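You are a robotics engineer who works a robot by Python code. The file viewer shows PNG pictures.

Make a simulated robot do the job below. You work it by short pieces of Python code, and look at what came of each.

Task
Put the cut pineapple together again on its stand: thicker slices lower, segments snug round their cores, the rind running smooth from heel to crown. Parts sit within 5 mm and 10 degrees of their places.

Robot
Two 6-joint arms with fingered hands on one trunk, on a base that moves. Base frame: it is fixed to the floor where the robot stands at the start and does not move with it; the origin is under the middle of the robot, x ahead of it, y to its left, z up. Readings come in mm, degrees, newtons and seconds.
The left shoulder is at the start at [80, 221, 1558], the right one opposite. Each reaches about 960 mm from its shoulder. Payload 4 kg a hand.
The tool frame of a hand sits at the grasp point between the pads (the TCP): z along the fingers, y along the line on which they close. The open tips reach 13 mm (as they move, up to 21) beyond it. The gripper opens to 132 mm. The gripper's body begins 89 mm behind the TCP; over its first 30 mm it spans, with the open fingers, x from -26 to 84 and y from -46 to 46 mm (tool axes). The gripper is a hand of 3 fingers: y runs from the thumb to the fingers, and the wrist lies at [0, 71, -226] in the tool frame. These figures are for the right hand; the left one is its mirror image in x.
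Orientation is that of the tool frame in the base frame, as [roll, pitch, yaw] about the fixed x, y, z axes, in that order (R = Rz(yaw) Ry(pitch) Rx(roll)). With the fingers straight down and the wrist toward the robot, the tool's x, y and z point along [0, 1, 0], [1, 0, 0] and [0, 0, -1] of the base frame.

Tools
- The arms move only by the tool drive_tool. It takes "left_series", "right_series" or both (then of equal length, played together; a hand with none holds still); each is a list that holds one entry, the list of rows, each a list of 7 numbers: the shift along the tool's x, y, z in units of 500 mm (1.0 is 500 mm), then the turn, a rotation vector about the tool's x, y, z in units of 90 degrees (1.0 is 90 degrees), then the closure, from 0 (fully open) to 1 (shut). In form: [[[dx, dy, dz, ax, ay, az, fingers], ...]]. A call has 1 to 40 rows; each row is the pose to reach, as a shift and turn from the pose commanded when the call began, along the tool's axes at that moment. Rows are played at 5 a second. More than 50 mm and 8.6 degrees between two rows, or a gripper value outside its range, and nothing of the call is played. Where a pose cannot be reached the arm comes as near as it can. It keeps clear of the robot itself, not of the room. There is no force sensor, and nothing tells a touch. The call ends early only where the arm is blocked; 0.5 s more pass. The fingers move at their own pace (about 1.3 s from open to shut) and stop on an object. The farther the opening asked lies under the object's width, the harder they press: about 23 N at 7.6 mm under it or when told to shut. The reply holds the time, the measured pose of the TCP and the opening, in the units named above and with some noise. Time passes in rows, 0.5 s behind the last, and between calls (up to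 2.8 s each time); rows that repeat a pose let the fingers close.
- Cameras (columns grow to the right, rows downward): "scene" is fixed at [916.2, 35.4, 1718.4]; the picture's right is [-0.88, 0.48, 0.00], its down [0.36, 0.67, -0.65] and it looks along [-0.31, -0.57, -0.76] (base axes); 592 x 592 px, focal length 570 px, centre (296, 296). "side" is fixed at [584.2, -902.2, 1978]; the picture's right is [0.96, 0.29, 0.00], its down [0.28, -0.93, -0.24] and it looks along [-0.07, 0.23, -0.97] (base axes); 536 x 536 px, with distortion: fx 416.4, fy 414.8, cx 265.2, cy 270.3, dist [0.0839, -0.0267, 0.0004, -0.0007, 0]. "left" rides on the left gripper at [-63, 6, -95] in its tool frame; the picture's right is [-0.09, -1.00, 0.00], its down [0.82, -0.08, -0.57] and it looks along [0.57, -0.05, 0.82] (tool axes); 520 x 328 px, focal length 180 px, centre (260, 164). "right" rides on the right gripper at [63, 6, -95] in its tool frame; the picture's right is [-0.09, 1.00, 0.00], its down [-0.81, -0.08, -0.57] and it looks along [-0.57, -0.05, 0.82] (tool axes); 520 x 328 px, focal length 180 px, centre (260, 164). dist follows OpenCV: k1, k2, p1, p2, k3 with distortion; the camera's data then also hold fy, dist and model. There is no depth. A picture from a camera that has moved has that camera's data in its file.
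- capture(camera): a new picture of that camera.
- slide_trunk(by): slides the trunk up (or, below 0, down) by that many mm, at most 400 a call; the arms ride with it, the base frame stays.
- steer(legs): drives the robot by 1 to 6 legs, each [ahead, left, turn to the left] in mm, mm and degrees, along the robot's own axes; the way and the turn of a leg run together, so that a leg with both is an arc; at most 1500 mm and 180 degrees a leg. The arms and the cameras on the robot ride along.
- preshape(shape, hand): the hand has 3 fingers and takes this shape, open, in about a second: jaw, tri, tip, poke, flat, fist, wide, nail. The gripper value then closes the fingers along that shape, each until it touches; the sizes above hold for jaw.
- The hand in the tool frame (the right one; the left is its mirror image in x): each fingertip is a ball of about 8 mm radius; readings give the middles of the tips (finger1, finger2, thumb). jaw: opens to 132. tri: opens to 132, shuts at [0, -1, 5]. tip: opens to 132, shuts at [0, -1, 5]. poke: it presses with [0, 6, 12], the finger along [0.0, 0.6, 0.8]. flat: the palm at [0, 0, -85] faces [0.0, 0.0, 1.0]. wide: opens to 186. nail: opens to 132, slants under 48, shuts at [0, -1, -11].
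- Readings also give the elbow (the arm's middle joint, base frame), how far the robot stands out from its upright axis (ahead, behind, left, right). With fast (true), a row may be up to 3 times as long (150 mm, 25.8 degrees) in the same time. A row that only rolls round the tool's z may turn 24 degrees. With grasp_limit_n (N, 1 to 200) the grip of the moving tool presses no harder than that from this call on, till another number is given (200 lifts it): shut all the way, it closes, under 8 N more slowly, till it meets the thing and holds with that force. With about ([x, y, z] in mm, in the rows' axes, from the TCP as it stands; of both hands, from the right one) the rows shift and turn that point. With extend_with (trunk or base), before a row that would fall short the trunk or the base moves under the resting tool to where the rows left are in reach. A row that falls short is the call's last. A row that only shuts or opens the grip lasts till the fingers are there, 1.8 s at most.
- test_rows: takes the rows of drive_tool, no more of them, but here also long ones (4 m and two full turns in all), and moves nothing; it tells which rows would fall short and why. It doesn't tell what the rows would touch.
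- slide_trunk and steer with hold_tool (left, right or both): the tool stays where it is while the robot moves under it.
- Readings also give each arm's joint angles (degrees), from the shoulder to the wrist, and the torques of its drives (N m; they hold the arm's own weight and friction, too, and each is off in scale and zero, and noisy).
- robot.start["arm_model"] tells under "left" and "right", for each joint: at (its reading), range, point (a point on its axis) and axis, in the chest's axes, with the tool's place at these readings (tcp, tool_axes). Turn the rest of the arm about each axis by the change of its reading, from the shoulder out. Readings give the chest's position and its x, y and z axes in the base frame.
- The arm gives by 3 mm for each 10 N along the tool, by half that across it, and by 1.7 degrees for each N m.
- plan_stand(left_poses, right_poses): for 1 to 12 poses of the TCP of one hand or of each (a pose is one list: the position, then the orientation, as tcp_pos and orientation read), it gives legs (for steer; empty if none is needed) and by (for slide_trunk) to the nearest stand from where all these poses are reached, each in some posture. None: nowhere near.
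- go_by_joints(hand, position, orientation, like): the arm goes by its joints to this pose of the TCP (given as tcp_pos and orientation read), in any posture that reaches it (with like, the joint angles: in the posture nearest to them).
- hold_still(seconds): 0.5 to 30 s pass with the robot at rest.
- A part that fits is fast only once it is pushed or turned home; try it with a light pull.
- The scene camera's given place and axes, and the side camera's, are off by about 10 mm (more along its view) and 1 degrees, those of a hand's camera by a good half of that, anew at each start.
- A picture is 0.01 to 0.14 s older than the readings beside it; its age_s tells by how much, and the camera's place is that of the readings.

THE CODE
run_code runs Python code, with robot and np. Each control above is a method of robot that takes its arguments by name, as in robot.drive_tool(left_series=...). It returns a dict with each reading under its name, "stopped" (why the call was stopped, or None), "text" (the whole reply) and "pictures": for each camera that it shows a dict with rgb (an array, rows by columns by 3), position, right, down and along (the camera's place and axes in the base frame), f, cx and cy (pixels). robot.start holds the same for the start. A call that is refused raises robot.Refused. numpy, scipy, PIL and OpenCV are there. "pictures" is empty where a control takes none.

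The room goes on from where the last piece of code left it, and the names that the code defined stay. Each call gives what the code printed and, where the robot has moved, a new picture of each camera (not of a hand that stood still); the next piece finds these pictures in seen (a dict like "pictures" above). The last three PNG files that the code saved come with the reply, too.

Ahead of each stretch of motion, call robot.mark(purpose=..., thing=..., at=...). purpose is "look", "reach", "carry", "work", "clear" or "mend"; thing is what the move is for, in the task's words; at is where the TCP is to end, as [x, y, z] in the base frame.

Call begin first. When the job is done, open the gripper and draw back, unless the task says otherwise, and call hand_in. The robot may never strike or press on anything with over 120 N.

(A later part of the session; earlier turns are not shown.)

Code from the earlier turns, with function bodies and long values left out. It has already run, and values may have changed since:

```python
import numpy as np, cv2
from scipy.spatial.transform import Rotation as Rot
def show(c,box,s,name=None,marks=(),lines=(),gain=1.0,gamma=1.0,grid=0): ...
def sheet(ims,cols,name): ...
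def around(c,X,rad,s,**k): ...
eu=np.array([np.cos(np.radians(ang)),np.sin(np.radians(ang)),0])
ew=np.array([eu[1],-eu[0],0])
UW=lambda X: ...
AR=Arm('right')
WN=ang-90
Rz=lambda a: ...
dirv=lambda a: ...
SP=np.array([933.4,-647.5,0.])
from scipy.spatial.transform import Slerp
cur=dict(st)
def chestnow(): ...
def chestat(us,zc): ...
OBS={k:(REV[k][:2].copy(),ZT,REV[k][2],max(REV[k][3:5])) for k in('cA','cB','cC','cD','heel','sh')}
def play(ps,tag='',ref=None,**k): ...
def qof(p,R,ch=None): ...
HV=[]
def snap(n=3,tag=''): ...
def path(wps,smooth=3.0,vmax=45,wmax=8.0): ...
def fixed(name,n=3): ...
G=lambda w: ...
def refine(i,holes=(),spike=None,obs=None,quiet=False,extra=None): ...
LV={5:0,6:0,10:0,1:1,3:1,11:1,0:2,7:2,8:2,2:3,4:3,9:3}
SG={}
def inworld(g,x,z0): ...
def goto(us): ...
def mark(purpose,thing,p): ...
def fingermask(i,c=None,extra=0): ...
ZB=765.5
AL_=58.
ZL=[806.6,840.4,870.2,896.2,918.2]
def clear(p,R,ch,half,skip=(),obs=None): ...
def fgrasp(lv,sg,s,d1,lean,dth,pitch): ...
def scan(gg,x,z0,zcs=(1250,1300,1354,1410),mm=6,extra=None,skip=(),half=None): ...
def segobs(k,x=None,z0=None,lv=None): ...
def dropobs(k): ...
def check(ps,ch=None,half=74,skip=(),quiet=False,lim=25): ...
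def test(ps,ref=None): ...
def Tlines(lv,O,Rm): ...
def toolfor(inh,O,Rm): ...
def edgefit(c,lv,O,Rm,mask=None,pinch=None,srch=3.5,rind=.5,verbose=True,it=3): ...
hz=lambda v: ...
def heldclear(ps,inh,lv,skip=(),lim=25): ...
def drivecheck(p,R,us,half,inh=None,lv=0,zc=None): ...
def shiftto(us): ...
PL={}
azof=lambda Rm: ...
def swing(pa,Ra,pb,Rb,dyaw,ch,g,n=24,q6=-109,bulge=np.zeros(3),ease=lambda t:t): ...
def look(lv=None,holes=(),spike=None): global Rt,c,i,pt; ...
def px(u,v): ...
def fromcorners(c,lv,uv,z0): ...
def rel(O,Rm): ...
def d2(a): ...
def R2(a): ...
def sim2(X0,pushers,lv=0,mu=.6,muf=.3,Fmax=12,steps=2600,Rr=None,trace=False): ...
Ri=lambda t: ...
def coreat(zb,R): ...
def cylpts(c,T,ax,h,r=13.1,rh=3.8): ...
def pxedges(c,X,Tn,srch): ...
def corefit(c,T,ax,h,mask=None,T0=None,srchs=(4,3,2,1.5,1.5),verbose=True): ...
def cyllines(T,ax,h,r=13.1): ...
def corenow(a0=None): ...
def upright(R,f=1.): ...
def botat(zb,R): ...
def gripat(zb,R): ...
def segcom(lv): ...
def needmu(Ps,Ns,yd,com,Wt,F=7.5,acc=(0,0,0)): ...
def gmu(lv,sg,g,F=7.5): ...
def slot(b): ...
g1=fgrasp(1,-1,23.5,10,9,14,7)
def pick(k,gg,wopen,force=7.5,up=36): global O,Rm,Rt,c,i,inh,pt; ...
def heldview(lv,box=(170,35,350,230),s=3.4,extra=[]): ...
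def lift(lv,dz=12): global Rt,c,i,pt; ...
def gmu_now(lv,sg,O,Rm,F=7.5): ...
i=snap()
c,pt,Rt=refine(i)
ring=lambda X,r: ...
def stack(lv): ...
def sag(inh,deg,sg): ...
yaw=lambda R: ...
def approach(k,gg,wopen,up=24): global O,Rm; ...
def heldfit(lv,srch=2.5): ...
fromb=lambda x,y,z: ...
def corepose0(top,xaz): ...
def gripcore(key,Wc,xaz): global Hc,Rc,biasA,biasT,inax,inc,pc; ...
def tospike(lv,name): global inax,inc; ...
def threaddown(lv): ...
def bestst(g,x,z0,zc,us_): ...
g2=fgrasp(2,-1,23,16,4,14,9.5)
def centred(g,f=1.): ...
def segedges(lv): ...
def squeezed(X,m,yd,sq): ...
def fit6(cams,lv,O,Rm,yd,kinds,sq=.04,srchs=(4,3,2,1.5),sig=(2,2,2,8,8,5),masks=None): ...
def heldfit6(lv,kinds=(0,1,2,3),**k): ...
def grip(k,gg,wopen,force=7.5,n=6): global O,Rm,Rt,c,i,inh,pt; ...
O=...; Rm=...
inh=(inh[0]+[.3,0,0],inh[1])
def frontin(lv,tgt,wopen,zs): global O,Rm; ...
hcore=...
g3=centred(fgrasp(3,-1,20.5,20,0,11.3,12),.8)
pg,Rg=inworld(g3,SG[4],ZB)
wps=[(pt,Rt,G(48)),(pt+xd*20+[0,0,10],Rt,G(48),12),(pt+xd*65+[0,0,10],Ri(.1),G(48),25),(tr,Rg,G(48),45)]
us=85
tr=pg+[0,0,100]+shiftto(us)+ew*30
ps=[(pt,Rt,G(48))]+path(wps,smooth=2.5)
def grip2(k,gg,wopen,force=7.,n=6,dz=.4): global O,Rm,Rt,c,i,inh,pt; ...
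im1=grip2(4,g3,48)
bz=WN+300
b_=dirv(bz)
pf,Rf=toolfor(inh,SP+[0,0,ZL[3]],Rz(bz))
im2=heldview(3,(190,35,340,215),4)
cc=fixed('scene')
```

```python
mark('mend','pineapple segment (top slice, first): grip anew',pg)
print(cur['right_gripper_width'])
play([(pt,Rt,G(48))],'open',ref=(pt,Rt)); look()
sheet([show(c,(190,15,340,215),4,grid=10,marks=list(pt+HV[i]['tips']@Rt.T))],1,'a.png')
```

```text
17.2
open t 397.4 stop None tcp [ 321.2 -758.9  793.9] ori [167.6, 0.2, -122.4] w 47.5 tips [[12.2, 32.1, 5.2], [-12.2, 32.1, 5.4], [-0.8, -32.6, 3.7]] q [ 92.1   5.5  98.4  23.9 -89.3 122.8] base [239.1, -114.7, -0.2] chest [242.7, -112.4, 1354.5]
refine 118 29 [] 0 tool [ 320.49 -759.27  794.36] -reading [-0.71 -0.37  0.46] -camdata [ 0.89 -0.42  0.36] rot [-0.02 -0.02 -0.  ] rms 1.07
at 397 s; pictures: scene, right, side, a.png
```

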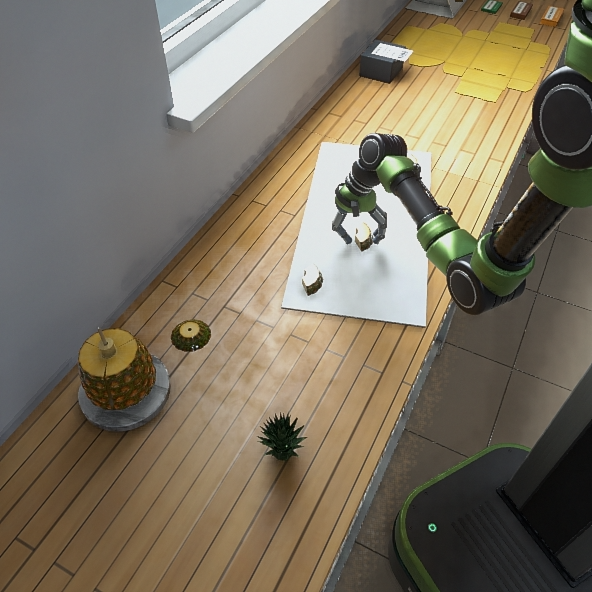

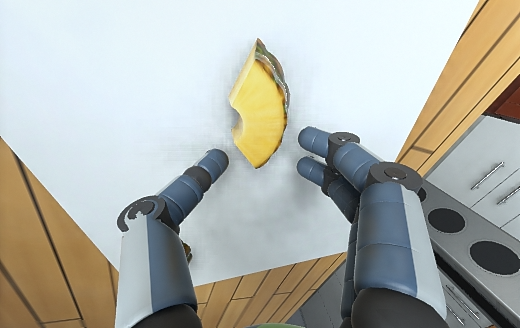

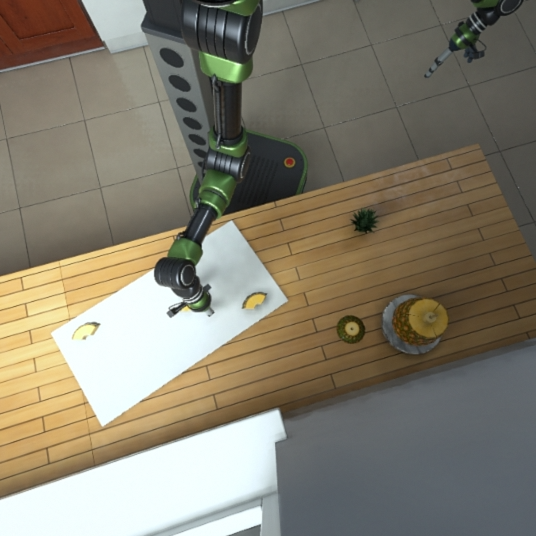

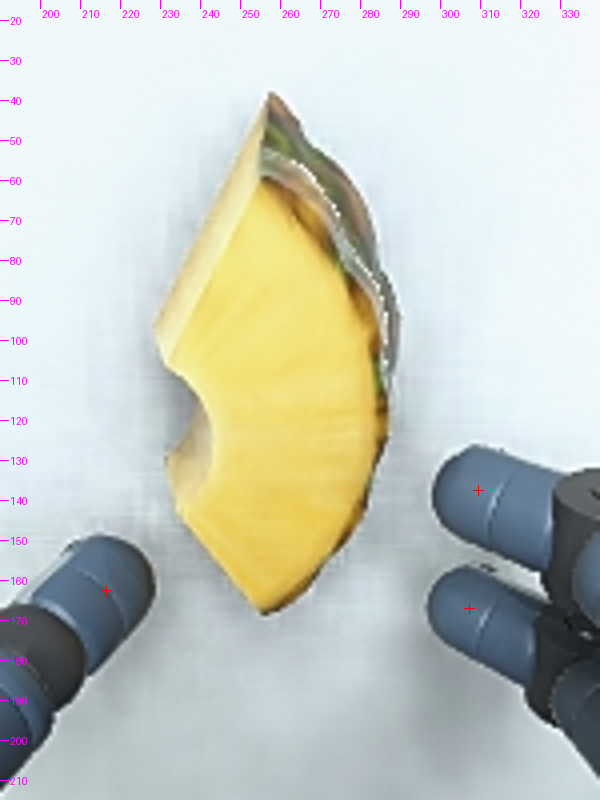

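```python
O,Rm=fromcorners(c,3,[(255.5,59),(232.5,107),(234.5,142),(256,168.5)],ZB); O,Rm=edgefit(c,3,O,Rm,mask=fingermask(i),srch=2.5); SG[4]=np.array([O[0],O[1],azof(Rm)])
def gmu2(lv,sg,T,yd,slope,F=7.,nth=None):
    sl=np.radians(slope); Ns=[-(hz(t)*np.cos(sl)+[0,0,np.sin(sl)]) for t in T[:2]]+[dirv(sg*(AL_-90)) if nth is None else nth]
    com,Wt=segcom(lv); return round(needmu([t+7*n for t,n in zip(T,Ns)],Ns,yd,com,Wt,F),2)
yd=lambda T:(lambda v:v/np.linalg.norm(v))((T[0]+T[1])/2-T[2])
T3=np.array([[49.1,-1.2,20.3],[43.1,-27.2,18.3],[5.9,-22.2,11.4]]); T1_=np.array([[64.8,4.9,24.3],[63,-20.5,20],[10.8,-28.9,16.5]]); T2_=np.array([[58.1,-1.1,22.5],[54,-25.9,15.7],[7.1,-24.2,14.2]])
print('L3 failed',[gmu2(3,-1,T3,g3[1][:,1],s) for s in(24,28,32)],'L1 crept',[gmu2(1,-1,T1_,g1[1][:,1],s) for s in(10,12)],'L2',[gmu2(2,-1,T2_,g2[1][:,1],s) for s in(14.4,18)])
for s in(15,16.5):
    for d1 in(6,12,18,24):
        for dth,pitch in((11.5,11),(11.5,13),(8,7.5)):
            g=fgrasp(3,-1,s,d1,0,dth,pitch); print(s,d1,dth,pitch,[gmu2(3,-1,np.array(g[3]),g[1][:,1],sl) for sl in(24,28,32)],[float(d) for d in gmu(3,-1,g)[1]])
for zt,zf in((10.5,20.3),(14,20.3),(17,20.3)):
    T=np.array([[49,12,zf],[49,-12,zf],[6.7,0,zt]]); print('radial',zt,[gmu2(3,-1,T,yd(T),sl,nth=np.array([1.,0,0])) for sl in(24,28,32)])
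```

```text
edgefit O [ 325.5 -793.2  765.5] az 142.3 squeeze 0.0% n [24, 14, 37] rms [0.14, 0.23, 0.51]
L3 failed [0.59, 0.66, 0.74] L1 crept [0.65, 0.67] L2 [0.56, 0.61]
15 6 11.5 11 [0.46, 0.52, 0.6] [3.2, 4.7, 11.5]
15 6 11.5 13 [0.43, 0.49, 0.55] [1.4, 3.1, 11.5]
15 6 8 7.5 [0.53, 0.6, 0.7] [3.3, 4.3, 8.0]
15 12 11.5 11 [0.45, 0.52, 0.6] [3.6, 5.0, 11.5]
15 12 11.5 13 [0.42, 0.48, 0.56] [1.7, 3.5, 11.5]
15 12 8 7.5 [0.53, 0.61, 0.7] [3.5, 4.6, 8.0]
15 18 11.5 11 [0.45, 0.52, 0.6] [3.9, 5.4, 11.5]
15 18 11.5 13 [0.42, 0.47, 0.56] [2.1, 3.9, 11.5]
15 18 8 7.5 [0.53, 0.61, 0.7] [3.8, 4.8, 8.0]
15 24 11.5 11 [0.47, 0.52, 0.6] [4.2, 5.7, 11.5]
15 24 11.5 13 [0.49, 0.49, 0.55] [2.5, 4.3, 11.5]
15 24 8 7.5 [0.52, 0.6, 0.7] [4.0, 5.1, 8.0]
16.5 6 11.5 11 [0.49, 0.55, 0.62] [3.3, 4.9, 11.5]
16.5 6 11.5 13 [0.46, 0.52, 0.58] [1.4, 3.3, 11.5]
16.5 6 8 7.5 [0.56, 0.63, 0.72] [3.3, 4.5, 8.0]
16.5 12 11.5 11 [0.48, 0.54, 0.63] [3.6, 5.3, 11.5]
16.5 12 11.5 13 [0.46, 0.51, 0.58] [1.8, 3.8, 11.5]
16.5 12 8 7.5 [0.56, 0.63, 0.73] [3.6, 4.7, 8.0]
16.5 18 11.5 11 [0.47, 0.54, 0.63] [4.0, 5.7, 11.5]
16.5 18 11.5 13 [0.45, 0.5, 0.58] [2.2, 4.2, 11.5]
16.5 18 8 7.5 [0.55, 0.64, 0.73] [3.8, 5.0, 8.0]
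16.5 24 11.5 11 [0.47, 0.54, 0.62] [4.3, 6.0, 11.5]
16.5 24 11.5 13 [0.49, 0.5, 0.57] [2.6, 4.6, 11.5]
16.5 24 8 7.5 [0.54, 0.63, 0.73] [4.1, 5.2, 8.0]
radial 10.5 [0.28, 0.32, 0.42]
radial 14 [0.35, 0.45, 0.56]
radial 17 [0.47, 0.57, 0.69]
at 397 s; pictures: none, as the robot has not moved
```

```python
g3=centred(fgrasp(3,-1,16.3,15,0,12.3,12.3),.8); print(g3[2],gmu(3,-1,g3),gmu2(3,-1,np.array(g3[3]),g3[1][:,1],28), AR.margin(qof(*inworld(g3,slot(300),ZL[3]))).round(0))
pg,Rg=inworld(g3,SG[4],ZB); print(pg-pt, yaw(Rg))
def grip3(k,gg,wopen,force=7.,n=6,dz=.3,via=True):
    global c,pt,Rt,O,Rm,inh,i
    lv=LV[k]; pg,Rg=inworld(gg,SG[k],ZB); pg=pg+[0,0,dz]
    play(path([(pt,Rt,G(wopen)),(pg+[0,0,min(12,pt[2]-pg[2])],Rg,G(wopen),8),(pg,Rg,G(wopen),6)],smooth=1.5,wmax=4),'down',ref=(pt,Rt)); look()
    O,Rm=edgefit(c,lv,np.r_[SG[k][:2],ZB],Rz(SG[k][2]),mask=fingermask(i),srch=2.5); print(' was',SG[k]); SG[k]=np.array([O[0],O[1],azof(Rm)])
    pg=inworld(gg,SG[k],ZB)[0]+[0,0,dz]; e=Rt.T@(pg-pt); print(' to go',e); pre=[(pt+(pg-pt)*.8,Rt,G(wopen))]*2 if max(abs(e[0]),abs(e[2]))>1 else []; p1=pre[0][0] if pre else pt
    play(pre+[(p1,Rt,1)]*n,'grip',ref=(pt,Rt),grasp_limit_n=force); i=snap(); c,pt,Rt=refine(i); print(' off',pt-pg)
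    O,Rm=edgefit(c,lv,np.r_[SG[k][:2],ZB],Rz(SG[k][2]),pinch=hz(Rt[:,1]),srch=2.5)
    inh=(Rt.T@(O-pt),Rt.T@Rm); dropobs('s%d'%k); T=(pt+HV[i]['tips']@Rt.T-O)@Rm; sg=1 if T[2,1]>0 else -1
    print(' tips',T.round(1).tolist(),'s %.1f'%(T[2]@dirv(sg*AL_)),'need',gmu2(lv,sg,T,Rm.T@Rt[:,1],28,force))
    return heldview(lv,(190,35,340,215),4)
im1=grip3(4,g3,52); im1.save('a.png')
```

```text
39.20000000000254 (0.4453125, [np.float64(3.4), np.float64(5.2), np.float64(12.3)]) 0.51 [ 76.  61.  21. 138.  19. 103.]
[-9.4 -9.5 -8.9] -110.65401298410718
down t 398.9 stop None tcp [ 309.9 -768.4  786.9] ori [168.1, -0.1, -110.5] w 51.4 tips [[12.3, 34.0, 6.1], [-12.1, 34.3, 5.3], [0.1, -36.2, 4.1]] q [ 93.7   7.5  94.7  26.9 -93.1 110.2] base [239.1, -114.7, -0.2] chest [242.0, -112.0, 1355.0]
refine 119 15 [] 0 tool [ 310.79 -768.75  787.6 ] -reading [ 0.89 -0.35  0.7 ] -camdata [ 0.63 -0.83 -1.14] rot [-0.09 -0.    0.14] rms 0.87
 edgefit O [ 325.  -793.1  765.5] az 141.8 squeeze 0.0% n [24, 14, 37] rms [0.17, 0.09, 0.45]
 was [ 325.5 -793.2  142.3]
 to go [-0.3 -0.3  1.8]
grip t 401.3 stop None tcp [ 311.  -770.2  785.8] ori [168.0, -0.1, -110.5] w 32.1 tips [[12.1, 26.3, 4.5], [-12.5, 16.3, 5.1], [0.0, -26.3, 3.6]] q [ 93.6   7.5  94.4  26.8 -92.8 110.1] base [239.1, -114.7, -0.2] chest [243.2, -112.1, 1354.9]
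refine 120 13 [] 0 tool [ 311.03 -770.22  785.91] -reading [ 0.03 -0.02  0.11] -camdata [-0.15 -0.55 -0.66] rot [-0.    0.03  0.03] rms 0.58
 off [ 0.2 -1.7  0.1]
 edgefit O [ 326.4 -794.4  765.5] az 142.9 squeeze 0.5% n [24, 14, 37] rms [0.17, 0.17, 0.5]
 tips [[49.0, 9.1, 21.5], [46.7, -17.2, 18.8], [2.9, -17.1, 11.4]] s 16.1 need 0.55
at 401 s; pictures: scene, right, side, a.png
```

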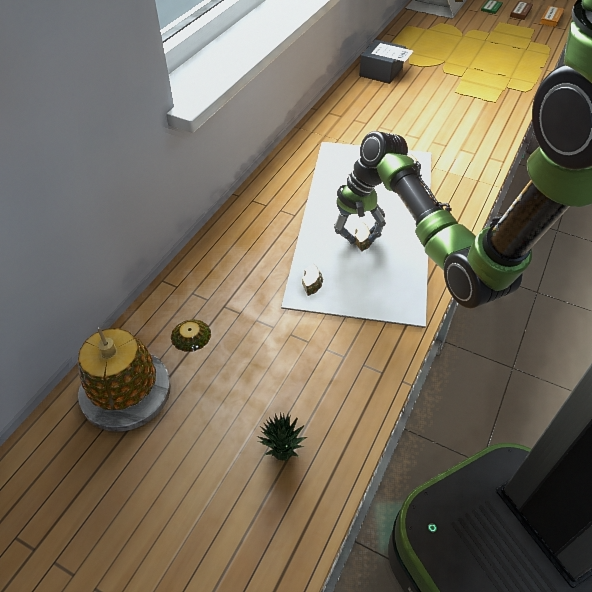

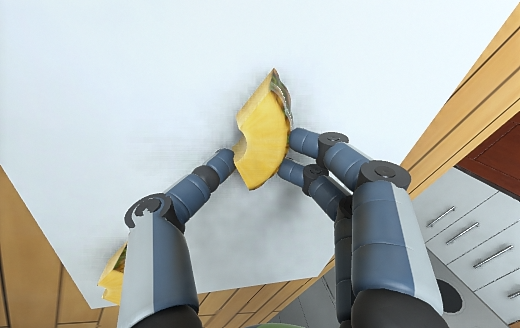

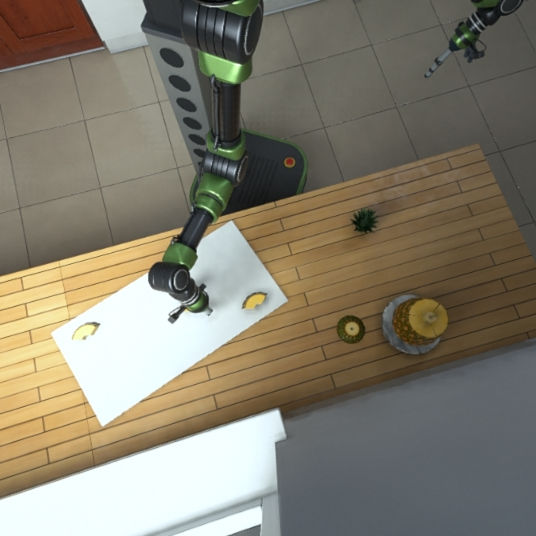

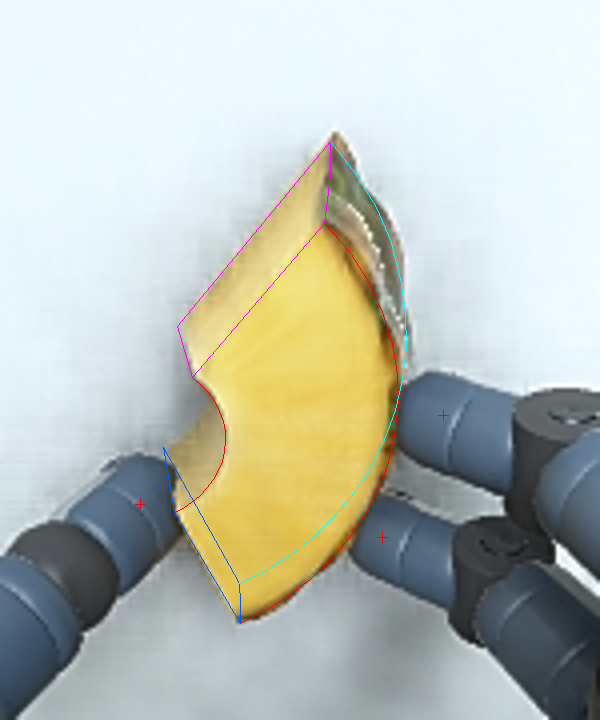

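```python
pf,Rf=toolfor(inh,SP+[0,0,ZL[3]],Rz(bz)); mark('carry','pineapple segment (top slice, first)',pf)
cA_=c; play(path([(pt,Rt,1),(pt+[0,0,10],Rt,1,4)],smooth=1.5),'lift',ref=(pt,Rt)); look(lv=3)
im2=heldview(3,(190,35,340,215),4); new=heldfit6(3,(0,1,2,3,4))
cc=fixed('scene'); sheet([im2,around(cc,pt,25,12,lines=Tlines(3,pt+Rt@inh[0],Rt@inh[1]))],2,'a.png')
```

```text
lift t 402.5 stop None tcp [ 310.7 -768.9  794. ] ori [167.7, 0.1, -110.7] w 30.9 tips [[12.3, 24.0, 4.8], [-11.7, 16.3, 5.1], [-0.2, -27.6, 3.9]] q [ 93.6   7.6  95.7  26.7 -94.3 110.8] base [239.1, -114.7, -0.2] chest [243.1, -112.6, 1354.9]
refine 121 18 [] 0 tool [ 310.68 -769.26  794.05] -reading [-0.02 -0.36  0.05] -camdata [-0.98  0.43  0.04] rot [ 0.01  0.06 -0.04] rms 0.74
 fit6 [ 0.2 -1.   0.8 -0.   0.5 -0.2  3.4] cost 3 O [ 326.  -794.5  774.1] az 142.6 up [ 0.7 -0.3]
 moved [ 0.9 -0.4 -0.9] turn [-0.5  0.1  0.3]
at 402 s; pictures: scene, right, side, a.png
```

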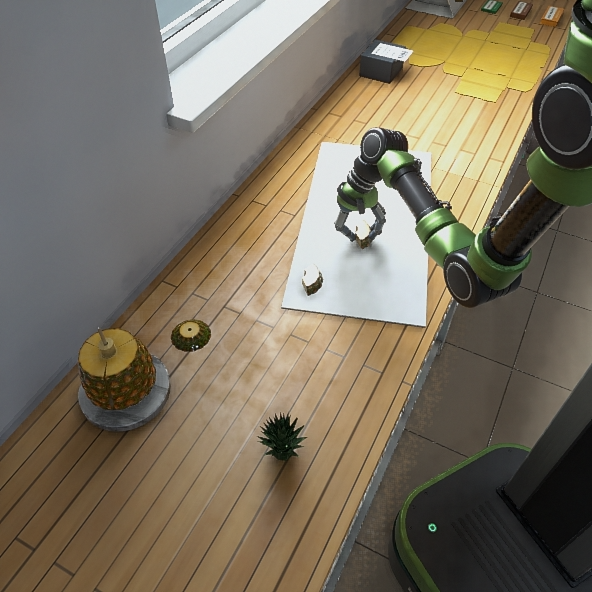

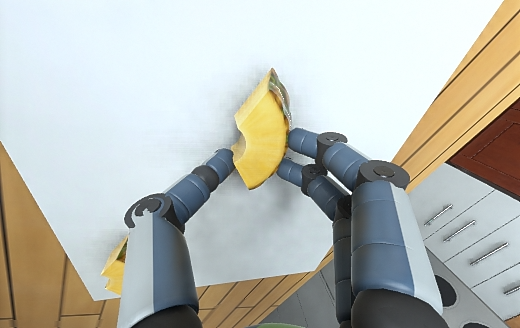

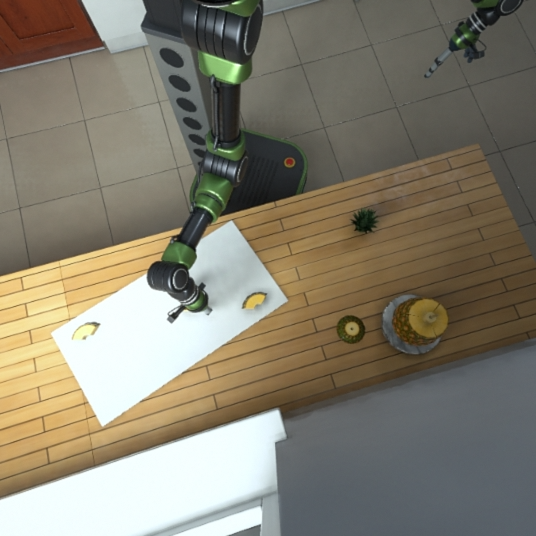

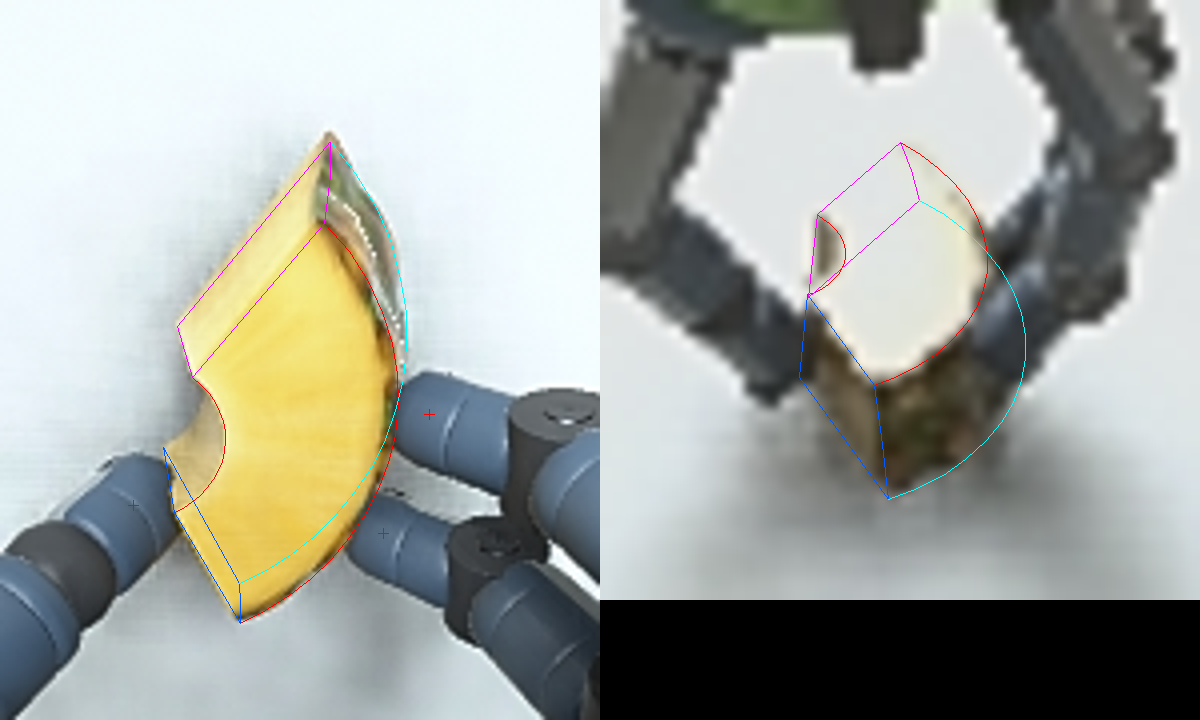

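```python
inh=(inh[0]+[.4,-.3,0],inh[1]); eA,eB=dirv(bz-58),dirv(bz+58)
pf,Rf=toolfor(inh,SP+[0,0,ZL[3]]+eA*3.7+eB*.8,Rz(bz)); sl_=Slerp([0,1],Rot.from_matrix([Rt,Rf]))
pa_=pf-eu*85-ew*30+[0,0,20]; ap=hz(b_+eA)
ps=path([(pt,Rt,1),(pt+[0,0,30],Rt,1,12),(pt+(pa_-pt)*[.3,.3,.65],Ri(.25),1,28),(pa_,Ri(.85),1,32),(pf+ap*28+[0,0,12],Rf,1,16),(pf+ap*8+[0,0,4],Rf,1,8)],smooth=3.5,wmax=6); Q=check(ps,half=24,lim=45); heldclear(ps,inh,3,lim=40); check([(pf,Rf)],half=24,lim=30)
if np.array([AR.margin(q) for q in Q]).min()>2 and test(ps,ref=(pt,Rt)):
    play(ps,'near',ref=(pt,Rt)); look(lv=3,spike=np.arange(925,955,3.)); print('off',pt-ps[-1][0]); new=heldfit6(3,(0,1,2,3))
    cc=fixed('scene'); L=Tlines(3,pt+Rt@inh[0],Rt@inh[1])
    sheet([heldview(3,(150,20,350,220),3.1,stack(3)),around(cc,SP+[0,0,910],39,8,gain=1.6,lines=L)],2,'a.png')
```

```text
n 31 margins [ 14.  65.  29. 134.   2.  58.] minJ4 31 step 6.0 qend [  32.   59.   31.   26. -100.   70.] {'table': '18 thumb r0', 'spike': '15 thumb r30', 'ring1': '33 thumb r30', 'ring2': '7 thumb r30', 'core': '5 thumb r30'}
  held {'table': '10 r0', 'spike': '14 r30', 'ring1': '30 r30', 'ring2': '4 r30', 'core': '4 r30'}
 n 1 margins [ 76.  63.  24. 138.  18. 102.] minJ4 26 step 0 qend [ 31.  61.  26.  26. -97.  70.] {'spike': '10 thumb r0', 'ring1': '29 thumb r0', 'ring2': '3 thumb r0', 'core': '-1 thumb r0'}
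 test: every row is in reach | max step 31.0 mm 5.1 deg
near t 409.7 stop None tcp [ 899.9 -671.8  920.8] ori [167.8, -0.2, -9.9] w 30.1 tips [[12.3, 24.0, 4.8], [-11.7, 16.3, 5.1], [-0.6, -25.7, 4.8]] q [  31.5   55.9   37.6   26.4 -102.9   71.7] base [239.1, -114.7, -0.2] chest [244.8, -112.4, 1354.9]
refine 122 68 [] 10 tool [ 900.46 -670.22  921.18] -reading [0.56 1.58 0.38] -camdata [ 0.07 -0.83  0.66] rot [ 0.01  0.11 -0.07] rms 4.23
off [-0.   1.3  0.5]
 fit6 [ 1.4 -0.5  0.5  0.3 -0.1  0.2  3.3] cost 5 O [ 923.1 -650.9  901.2] az -116.1 up [-0.1 -0. ]
 moved [ 1.4  0.3 -0.4] turn [ 0.3  0.  -0.2]
at 410 s; pictures: scene, right, side, a.png
```

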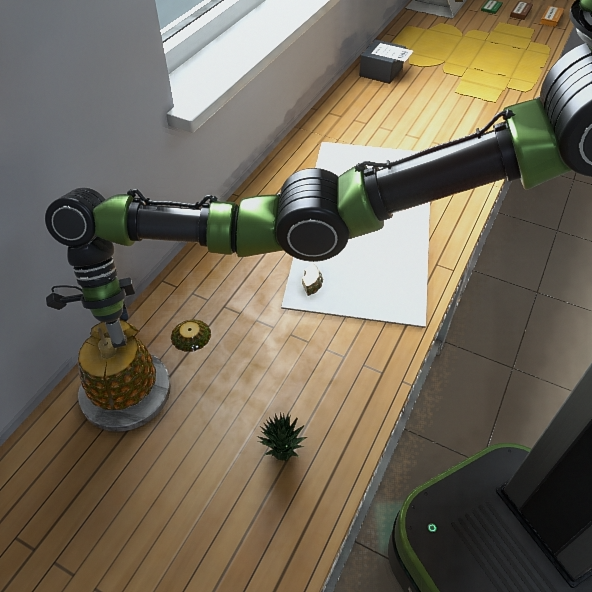

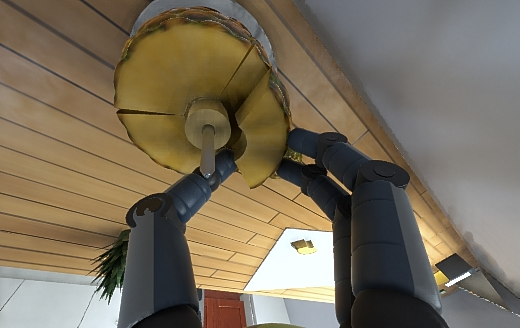

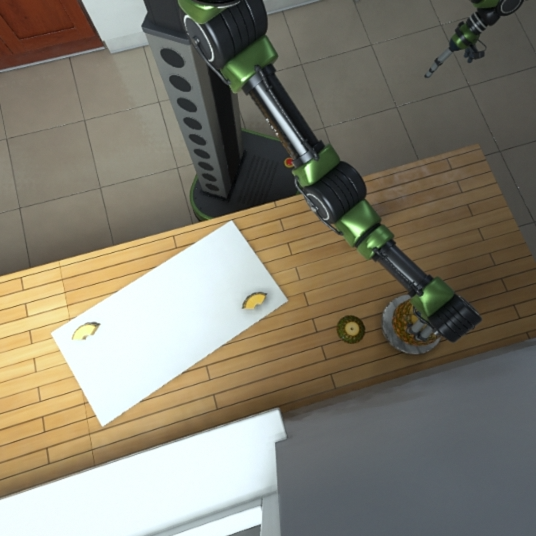

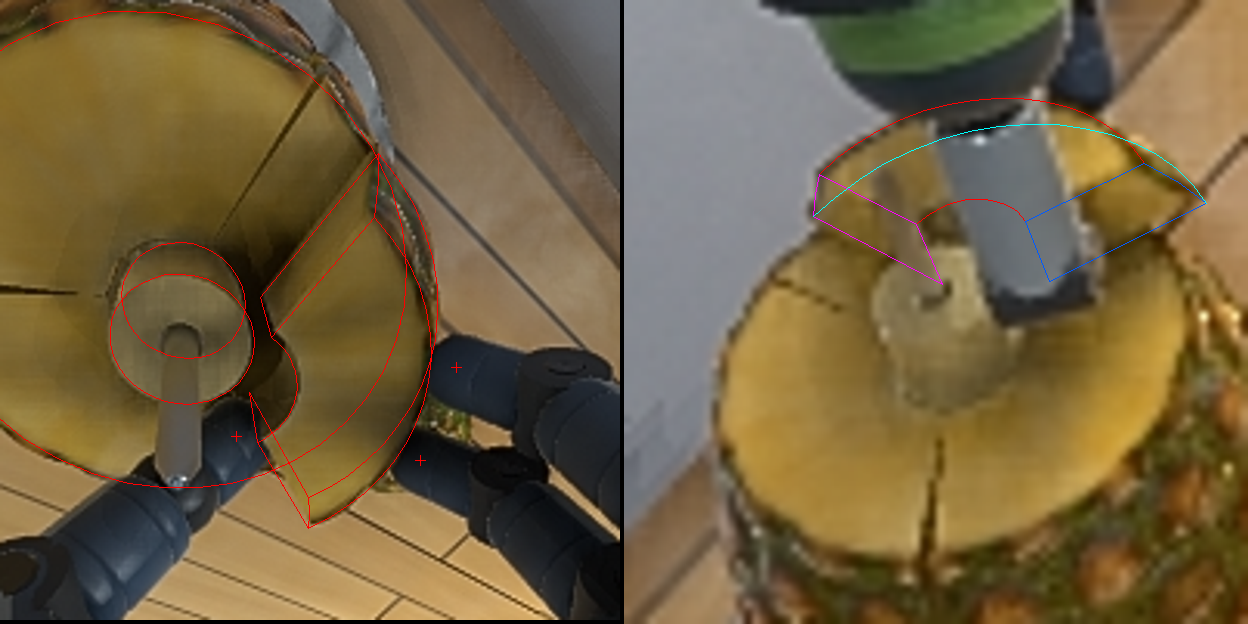

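```python
inh=(inh[0]+[1.1,.2,0],inh[1]); pf,Rf=toolfor(inh,SP+[0,0,ZL[3]]+eA*2.4+eB*.6,Rz(bz)); zs=np.arange(925,955,3.)
ps=path([(pt,Rt,1),(pf+ap*.2+[0,0,2],Rf,1,3),(pf+[0,0,.6],Rf,1,2)],smooth=1.5); check(ps,half=24)
play(ps,'home',ref=(pt,Rt)); look(lv=3,spike=zs); print('off',pt-ps[-1][0]); O,Rm=pt+Rt@inh[0],Rt@inh[1]; th=pt+Rt@HV[i]['tips'][2]; print(rel(O,Rm),O[2]-ZL[3],'thumb',rel(th,Rt)[:2],th[2]-ZL[3])
im0=heldview(3,(150,20,340,220),3,stack(3)[:2])
if np.hypot(*(O-SP)[:2])<4.5 and -.5<O[2]-ZL[3]<2.2:
    play([(pt,Rt,G(46))],'open',ref=(pt,Rt)); look(spike=zs)
    O,Rm=edgefit(c,3,O*[1,1,0]+[0,0,ZL[3]],Rz(bz),mask=fingermask(i),srch=2.5); print(rel(O,Rm)); PL[3,0]=(O,Rm)
    print([ (rel(t,Rt)[:2].round(1).tolist(),round(t[2]-ZL[3],1)) for t in pt+HV[i]['tips']@Rt.T])
cc=fixed('scene'); L=Tlines(3,O,Rm)
sheet([im0,show(c,(150,20,340,220),3,lines=L[:1]+stack(3)[:2]),around(cc,SP+[0,0,910],39,7,gain=1.6,lines=L)],3,'a.png')
```

```text
n 5 margins [ 76.  64.  26. 138.  14. 101.] minJ4 28 step 2.0 qend [ 31.  60.  28.  26. -98.  70.] {'spike': '10 thumb r4', 'ring2': '3 thumb r4', 'core': '-1 thumb r4'}
home t 410.9 stop None tcp [ 906.1 -666.1  916.8] ori [168.2, -0.2, -9.8] w 30.1 tips [[12.3, 24.0, 4.8], [-11.7, 16.3, 5.1], [-0.6, -25.7, 4.8]] q [  31.2   57.6   33.8   26.7 -100.9   71.2] base [239.1, -114.7, -0.2] chest [244.8, -112.5, 1354.9]
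refine 123 72 [] 10 tool [ 906.44 -666.95  917.93] -reading [ 0.34 -0.85  1.13] -camdata [ 1.9  -0.36  1.02] rot [-0.    0.04  0.04] rms 3.39
off [-0.7 -0.7  0.7]
[ -0.4  -3.1 300. ] 1.419520719608272 thumb [-14.6 -16.3] 11.762853281140792
open t 412.0 stop None tcp [ 906.2 -666.2  916.4] ori [168.2, -0.2, -9.8] w 46.5 tips [[11.7, 30.5, 4.8], [-12.6, 31.3, 5.4], [0.5, -33.1, 3.5]] q [  31.2   57.6   33.6   26.7 -100.8   71.1] base [239.1, -114.7, -0.2] chest [244.7, -112.4, 1354.9]
refine 124 71 [] 10 tool [ 906.38 -667.03  917.66] -reading [ 0.18 -0.83  1.26] -camdata [ 1.78 -0.37  1.18] rot [ 0.03 -0.03  0.09] rms 3.87
 edgefit O [ 928.7 -647.8  896.2] az -115.7 squeeze 0.0% n [24, 14, 37] rms [0.14, 0.09, 0.67]
[ -0.2  -3.4 300.6]
[([33.8, -45.5], np.float64(23.1)), ([17.7, -63.7], np.float64(22.5)), ([-19.2, -10.4], np.float64(11.3))]
at 412 s; pictures: scene, right, side, a.png
```

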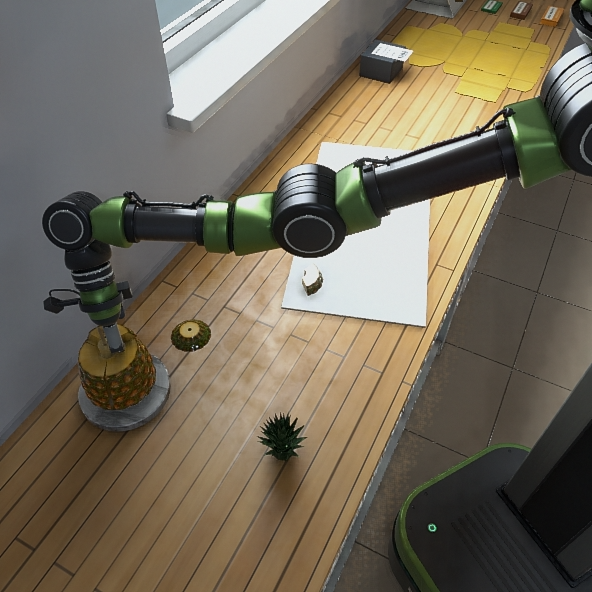

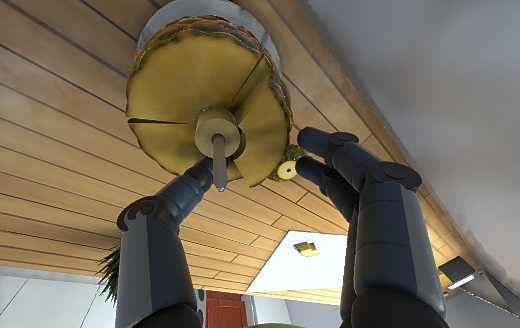

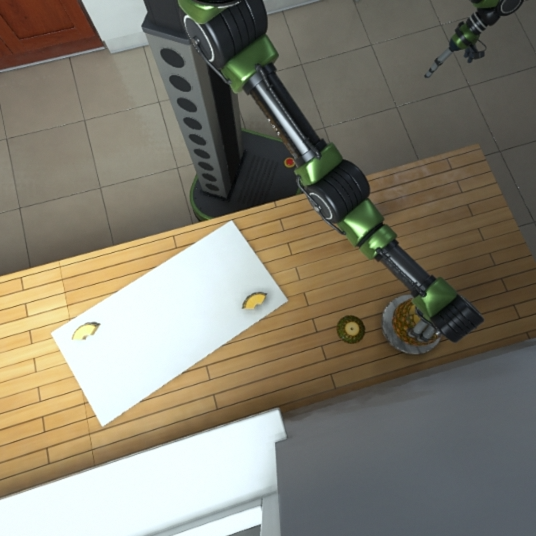

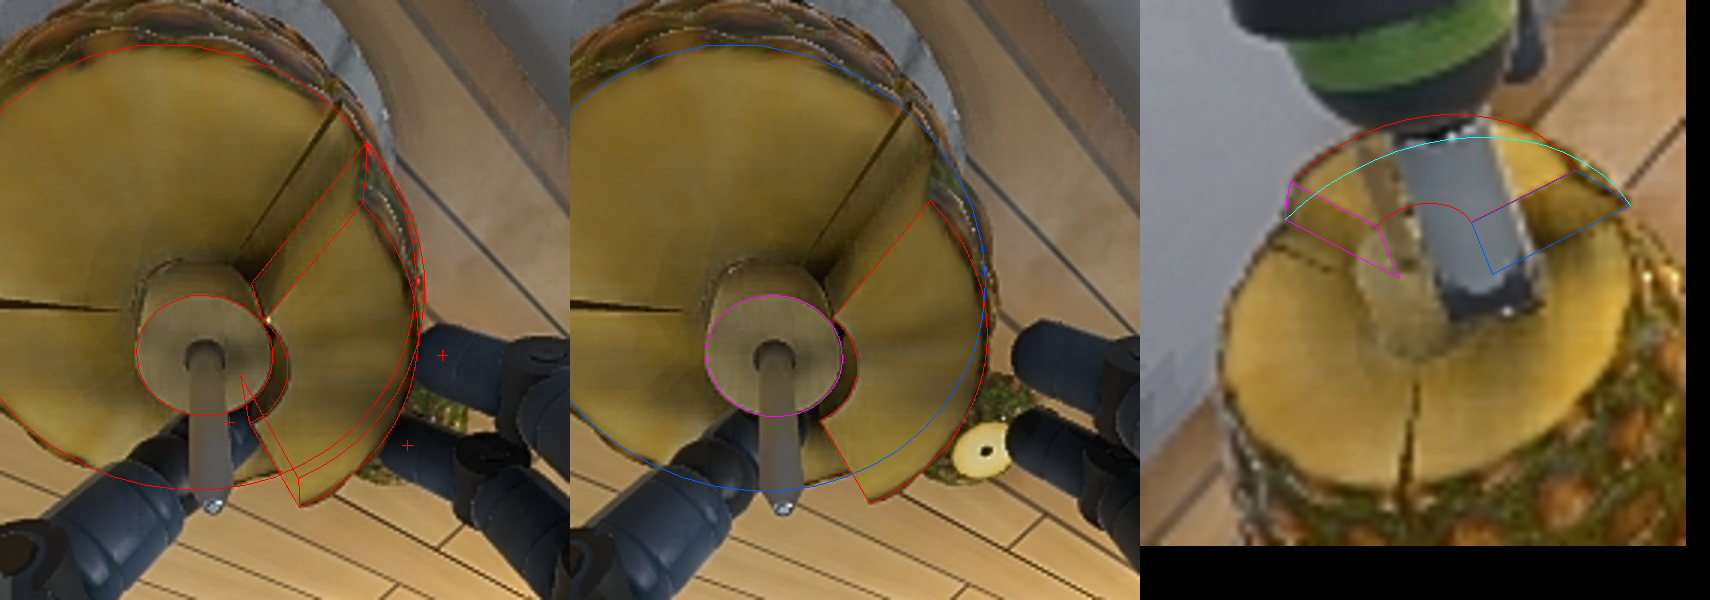

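```python
tips=pt+HV[i]['tips']@Rt.T; f1=rel(tips[0],Rt)[:2]; x0=rel(*PL[3,0]); th=rel(tips[2],Rt)[:2]
print('gap',np.linalg.norm(f1-x0[:2])-(41.5+8/np.cos(np.radians(26))-(tips[0][2]-ZL[4])*.48))
for b in(100,112,125,136):
    for T in(5,6.5):
        X,tv=sim2([x0],[(f1,d2(b),T)],lv=3,Rr=42.2,steps=900); print(b,T,X.round(1),tv.round(1),'thumb r %.1f'%np.linalg.norm(th+d2(b)*T))
```

```text
gap 4.175843858267456
100 5 [[ -0.6  -3.3 301.2]] [5.] thumb r 20.8
100 6.5 [[ -0.6  -1.7 300.8]] [6.5] thumb r 20.7
112 5 [[ -0.9  -3.  301.2]] [5.] thumb r 21.8
112 6.5 [[ -0.5  -0.8 299.6]] [6.5] thumb r 22.1
125 5 [[ -0.8  -2.6 300.6]] [5.] thumb r 22.9
125 6.5 [[ -0.5  -0.5 298.6]] [6.5] thumb r 23.5
136 5 [[ -0.8  -2.7 300.4]] [5.] thumb r 23.8
136 6.5 [[ -0.5  -0.6 298. ]] [6.5] thumb r 24.6
at 412 s; pictures: none, as the robot has not moved
```

```python
dpush=dirv(WN+118); p1=pt+dpush*6.5; mark('work','push the top slice segment snug to its core',p1)
play(path([(pt,Rt,G(46)),(p1,Rt,G(46),2.5)],smooth=1),'nudge',ref=(pt,Rt)); look(spike=zs); print('off',pt-p1)
O,Rm=edgefit(c,3,fromb(-.5,-1.2,ZL[3]),Rz(bz),mask=fingermask(i),srch=2.5); print(rel(O,Rm)); PL[3,0]=(O,Rm)
cc=fixed('scene'); L=Tlines(3,O,Rm)
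sheet([show(c,(150,20,340,220),3),show(c,(150,20,340,220),3,lines=L[:1]+stack(3)[:2])],2,'a.png')
OBS.update(segobs('p0',np.r_[O[:2],azof(Rm)],ZL[3],3))
g3p=centred(fgrasp(3,1,16.3,15,0,12.3,12.3),.8); print([bestst(g3p,slot(60),ZL[3],1355,range(650,850,10))],scan(g3p,SG[2],ZB,zcs=(1355,)))
pg,Rg=inworld(g3p,SG[2],ZB); ch=chestnow()
for us in(-130,-170):
    tr=pg+[0,0,95]+shiftto(us); print(us,tr,UW(tr),yaw(Rg),qof(tr,Rg).round(0),qof(pg,Rg,chestat(us,1355)).round(0))
```

```text
nudge t 413.2 stop None tcp [ 909.5 -661.9  917.3] ori [168.2, -0.2, -9.8] w 46.6 tips [[12.0, 31.9, 5.4], [-12.6, 31.3, 5.4], [0.0, -31.7, 4.4]] q [  30.6   57.8   33.3   26.8 -100.3   71.5] base [239.1, -114.7, -0.2] chest [244.7, -112.3, 1354.9]
refine 125 74 [] 10 tool [ 910.07 -661.46  917.57] -reading [0.57 0.44 0.27] -camdata [ 0.47  0.45 -0.48] rot [ 0.08 -0.05  0.02] rms 2.12
off [ 0.6 -0.2 -0.1]
 edgefit O [ 928.9 -647.   896.2] az -115.0 squeeze 0.0% n [24, 14, 32] rms [0.18, 0.1, 0.52]
[ -0.8  -2.8 301.3]
[(np.float64(10.3), 730)] 1355 R -500..-100(35@-425) wall 249 spike 410 | 1355 L 125..375(18@225) wall 249 spike 410
-130 [ 650.5 -611.7  880.5] [201.4 298.4] -149.14199034660655 [  39.    9.  109.   -9.  -92. -162.] [  39.    5.   97.   -9.  -76. -160.]
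-170 [ 683.8 -589.5  880.5] [241.4 298.4] -149.14199034660655 [  34.   11.  107.  -11.  -92. -158.] [  34.    7.   95.  -12.  -77. -155.]
at 413 s; pictures: scene, right, side, a.png
```

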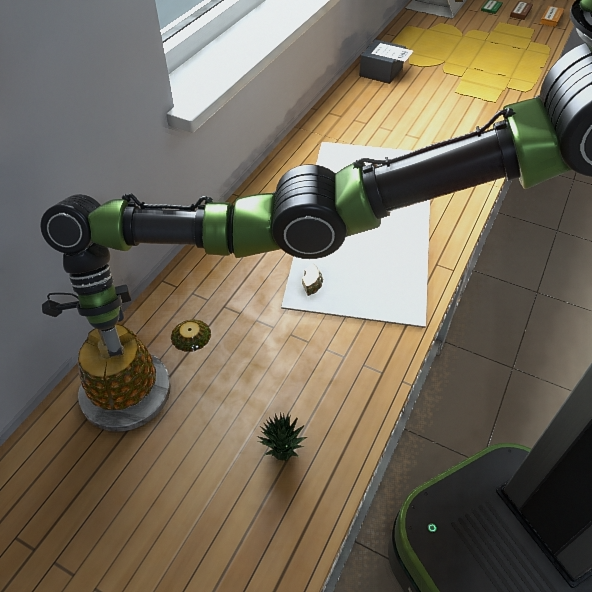

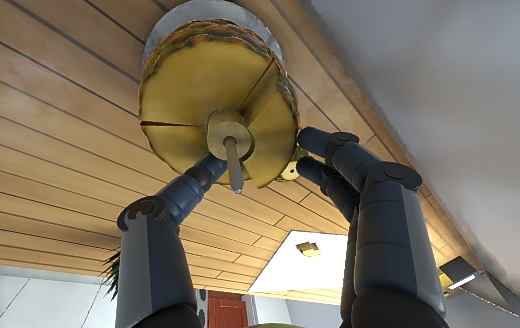

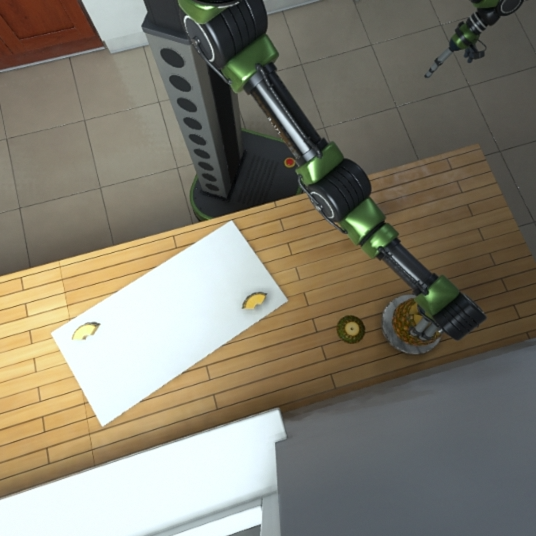

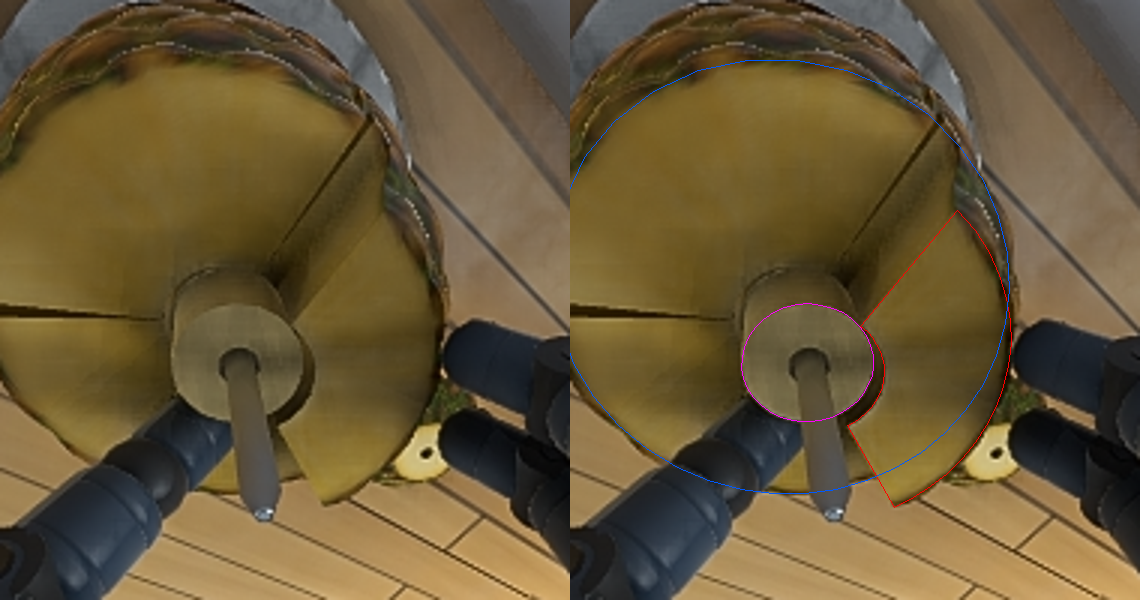

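```python
p1=pt+dirv(WN+112)*2.7
play([(p1,Rt,G(46))],'nudge',ref=(pt,Rt)); look(spike=zs); print('off',pt-p1)
O,Rm=edgefit(c,3,fromb(-.5,-1,ZL[3]),Rz(bz),mask=fingermask(i),srch=2.5); print(rel(O,Rm)); PL[3,0]=(O,Rm)
sheet([show(c,(150,20,340,220),3),show(c,(150,20,340,220),3,lines=Tlines(3,O,Rm)[:1]+stack(3)[:2])],2,'a.png')
OBS.update(segobs('p0',np.r_[O[:2],azof(Rm)],ZL[3],3))
us=-150; tr=pg+[0,0,100]+shiftto(us)
rt=[(pt,Rt,G(46)),(pt+hz(Rt[:,1])*2-hz(Rt[:,0])*3+[0,0,10],Rt,G(46),8),(pt-hz(Rt[:,0])*10+[0,0,28],Rt,G(46),12),(pt-eu*55-ew*8+[0,0,32],Rt,G(46),25)]; pa=rt[-1][0]; print(qof(pa,Rt).round(0))
w=swing(pa,Rt,tr,Rg,(yaw(Rg)-yaw(Rt))%360,ch,G(52),bulge=-ew*20); ps=path(rt+w[1:],smooth=2); check(ps,half=32,lim=40); drivecheck(tr,Rg,us,35)
for p,R,g in ps[:8]:
    q,d=clear(p,R,ch,32); print(p,{k:round(d[k].min(),1) for k in('spike','core','ring2')})
```

```text
nudge t 413.9 stop None tcp [ 910.4 -658.9  917.2] ori [168.2, -0.2, -9.8] w 46.6 tips [[12.0, 31.9, 5.4], [-12.6, 31.3, 5.4], [0.0, -31.7, 4.4]] q [  30.3   57.7   33.5   26.8 -100.4   71.8] base [239.1, -114.7, -0.2] chest [244.8, -112.3, 1354.9]
refine 126 75 [] 10 tool [ 911.48 -658.74  917.93] -reading [1.08 0.16 0.73] -camdata [0.29 0.18 0.52] rot [ 0.03 -0.02  0.04] rms 3.60
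off [-0.1  0.5  0.4]
 edgefit O [ 930.1 -644.7  896.2] az -114.8 squeeze 0.0% n [24, 12, 32] rms [0.24, 0.34, 0.56]
[ -2.   -0.5 301.5]
[  34.   50.   53.   28. -113.   74.]
  swing tilt 33
 n 37 margins [ 71.  65.  28. 132.   2.  12.] minJ4 30 step 9.0 qend [  36.   10.  108.  -10.  -92. -160.] {'spike': '12 thumb r0', 'ring1': '31 thumb r0', 'ring2': '5 thumb r0', 'core': '2 thumb r0', 'sp0': '-4 finger r0'}
  drive {}
[ 910.8 -659.   919.9] {'spike': np.float64(11.8), 'core': np.float64(1.6), 'ring2': np.float64(4.6)}
[ 908.8 -659.5  925.8] {'spike': np.float64(13.0), 'core': np.float64(2.8), 'ring2': np.float64(10.5)}
[ 905.4 -658.8  935.4] {'spike': np.float64(15.9), 'core': np.float64(7.0), 'ring2': np.float64(20.0)}
[ 896.7 -661.3  943.7] {'spike': np.float64(21.9), 'core': np.float64(16.5), 'ring2': np.float64(28.4)}
[ 880.2 -670.6  948. ] {'spike': np.float64(35.0), 'core': np.float64(30.1), 'ring2': np.float64(32.7)}
[ 866.9 -680.   948.6] {'spike': np.float64(46.8), 'core': np.float64(42.8), 'ring2': np.float64(33.2)}
[ 868.5 -685.9  948.1] {'spike': np.float64(48.4), 'core': np.float64(43.0), 'ring2': np.float64(31.8)}
[ 879.4 -692.2  948.2] {'spike': np.float64(41.5), 'core': np.float64(35.4), 'ring2': np.float64(29.9)}
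at 414 s; pictures: scene, side, a.png
```

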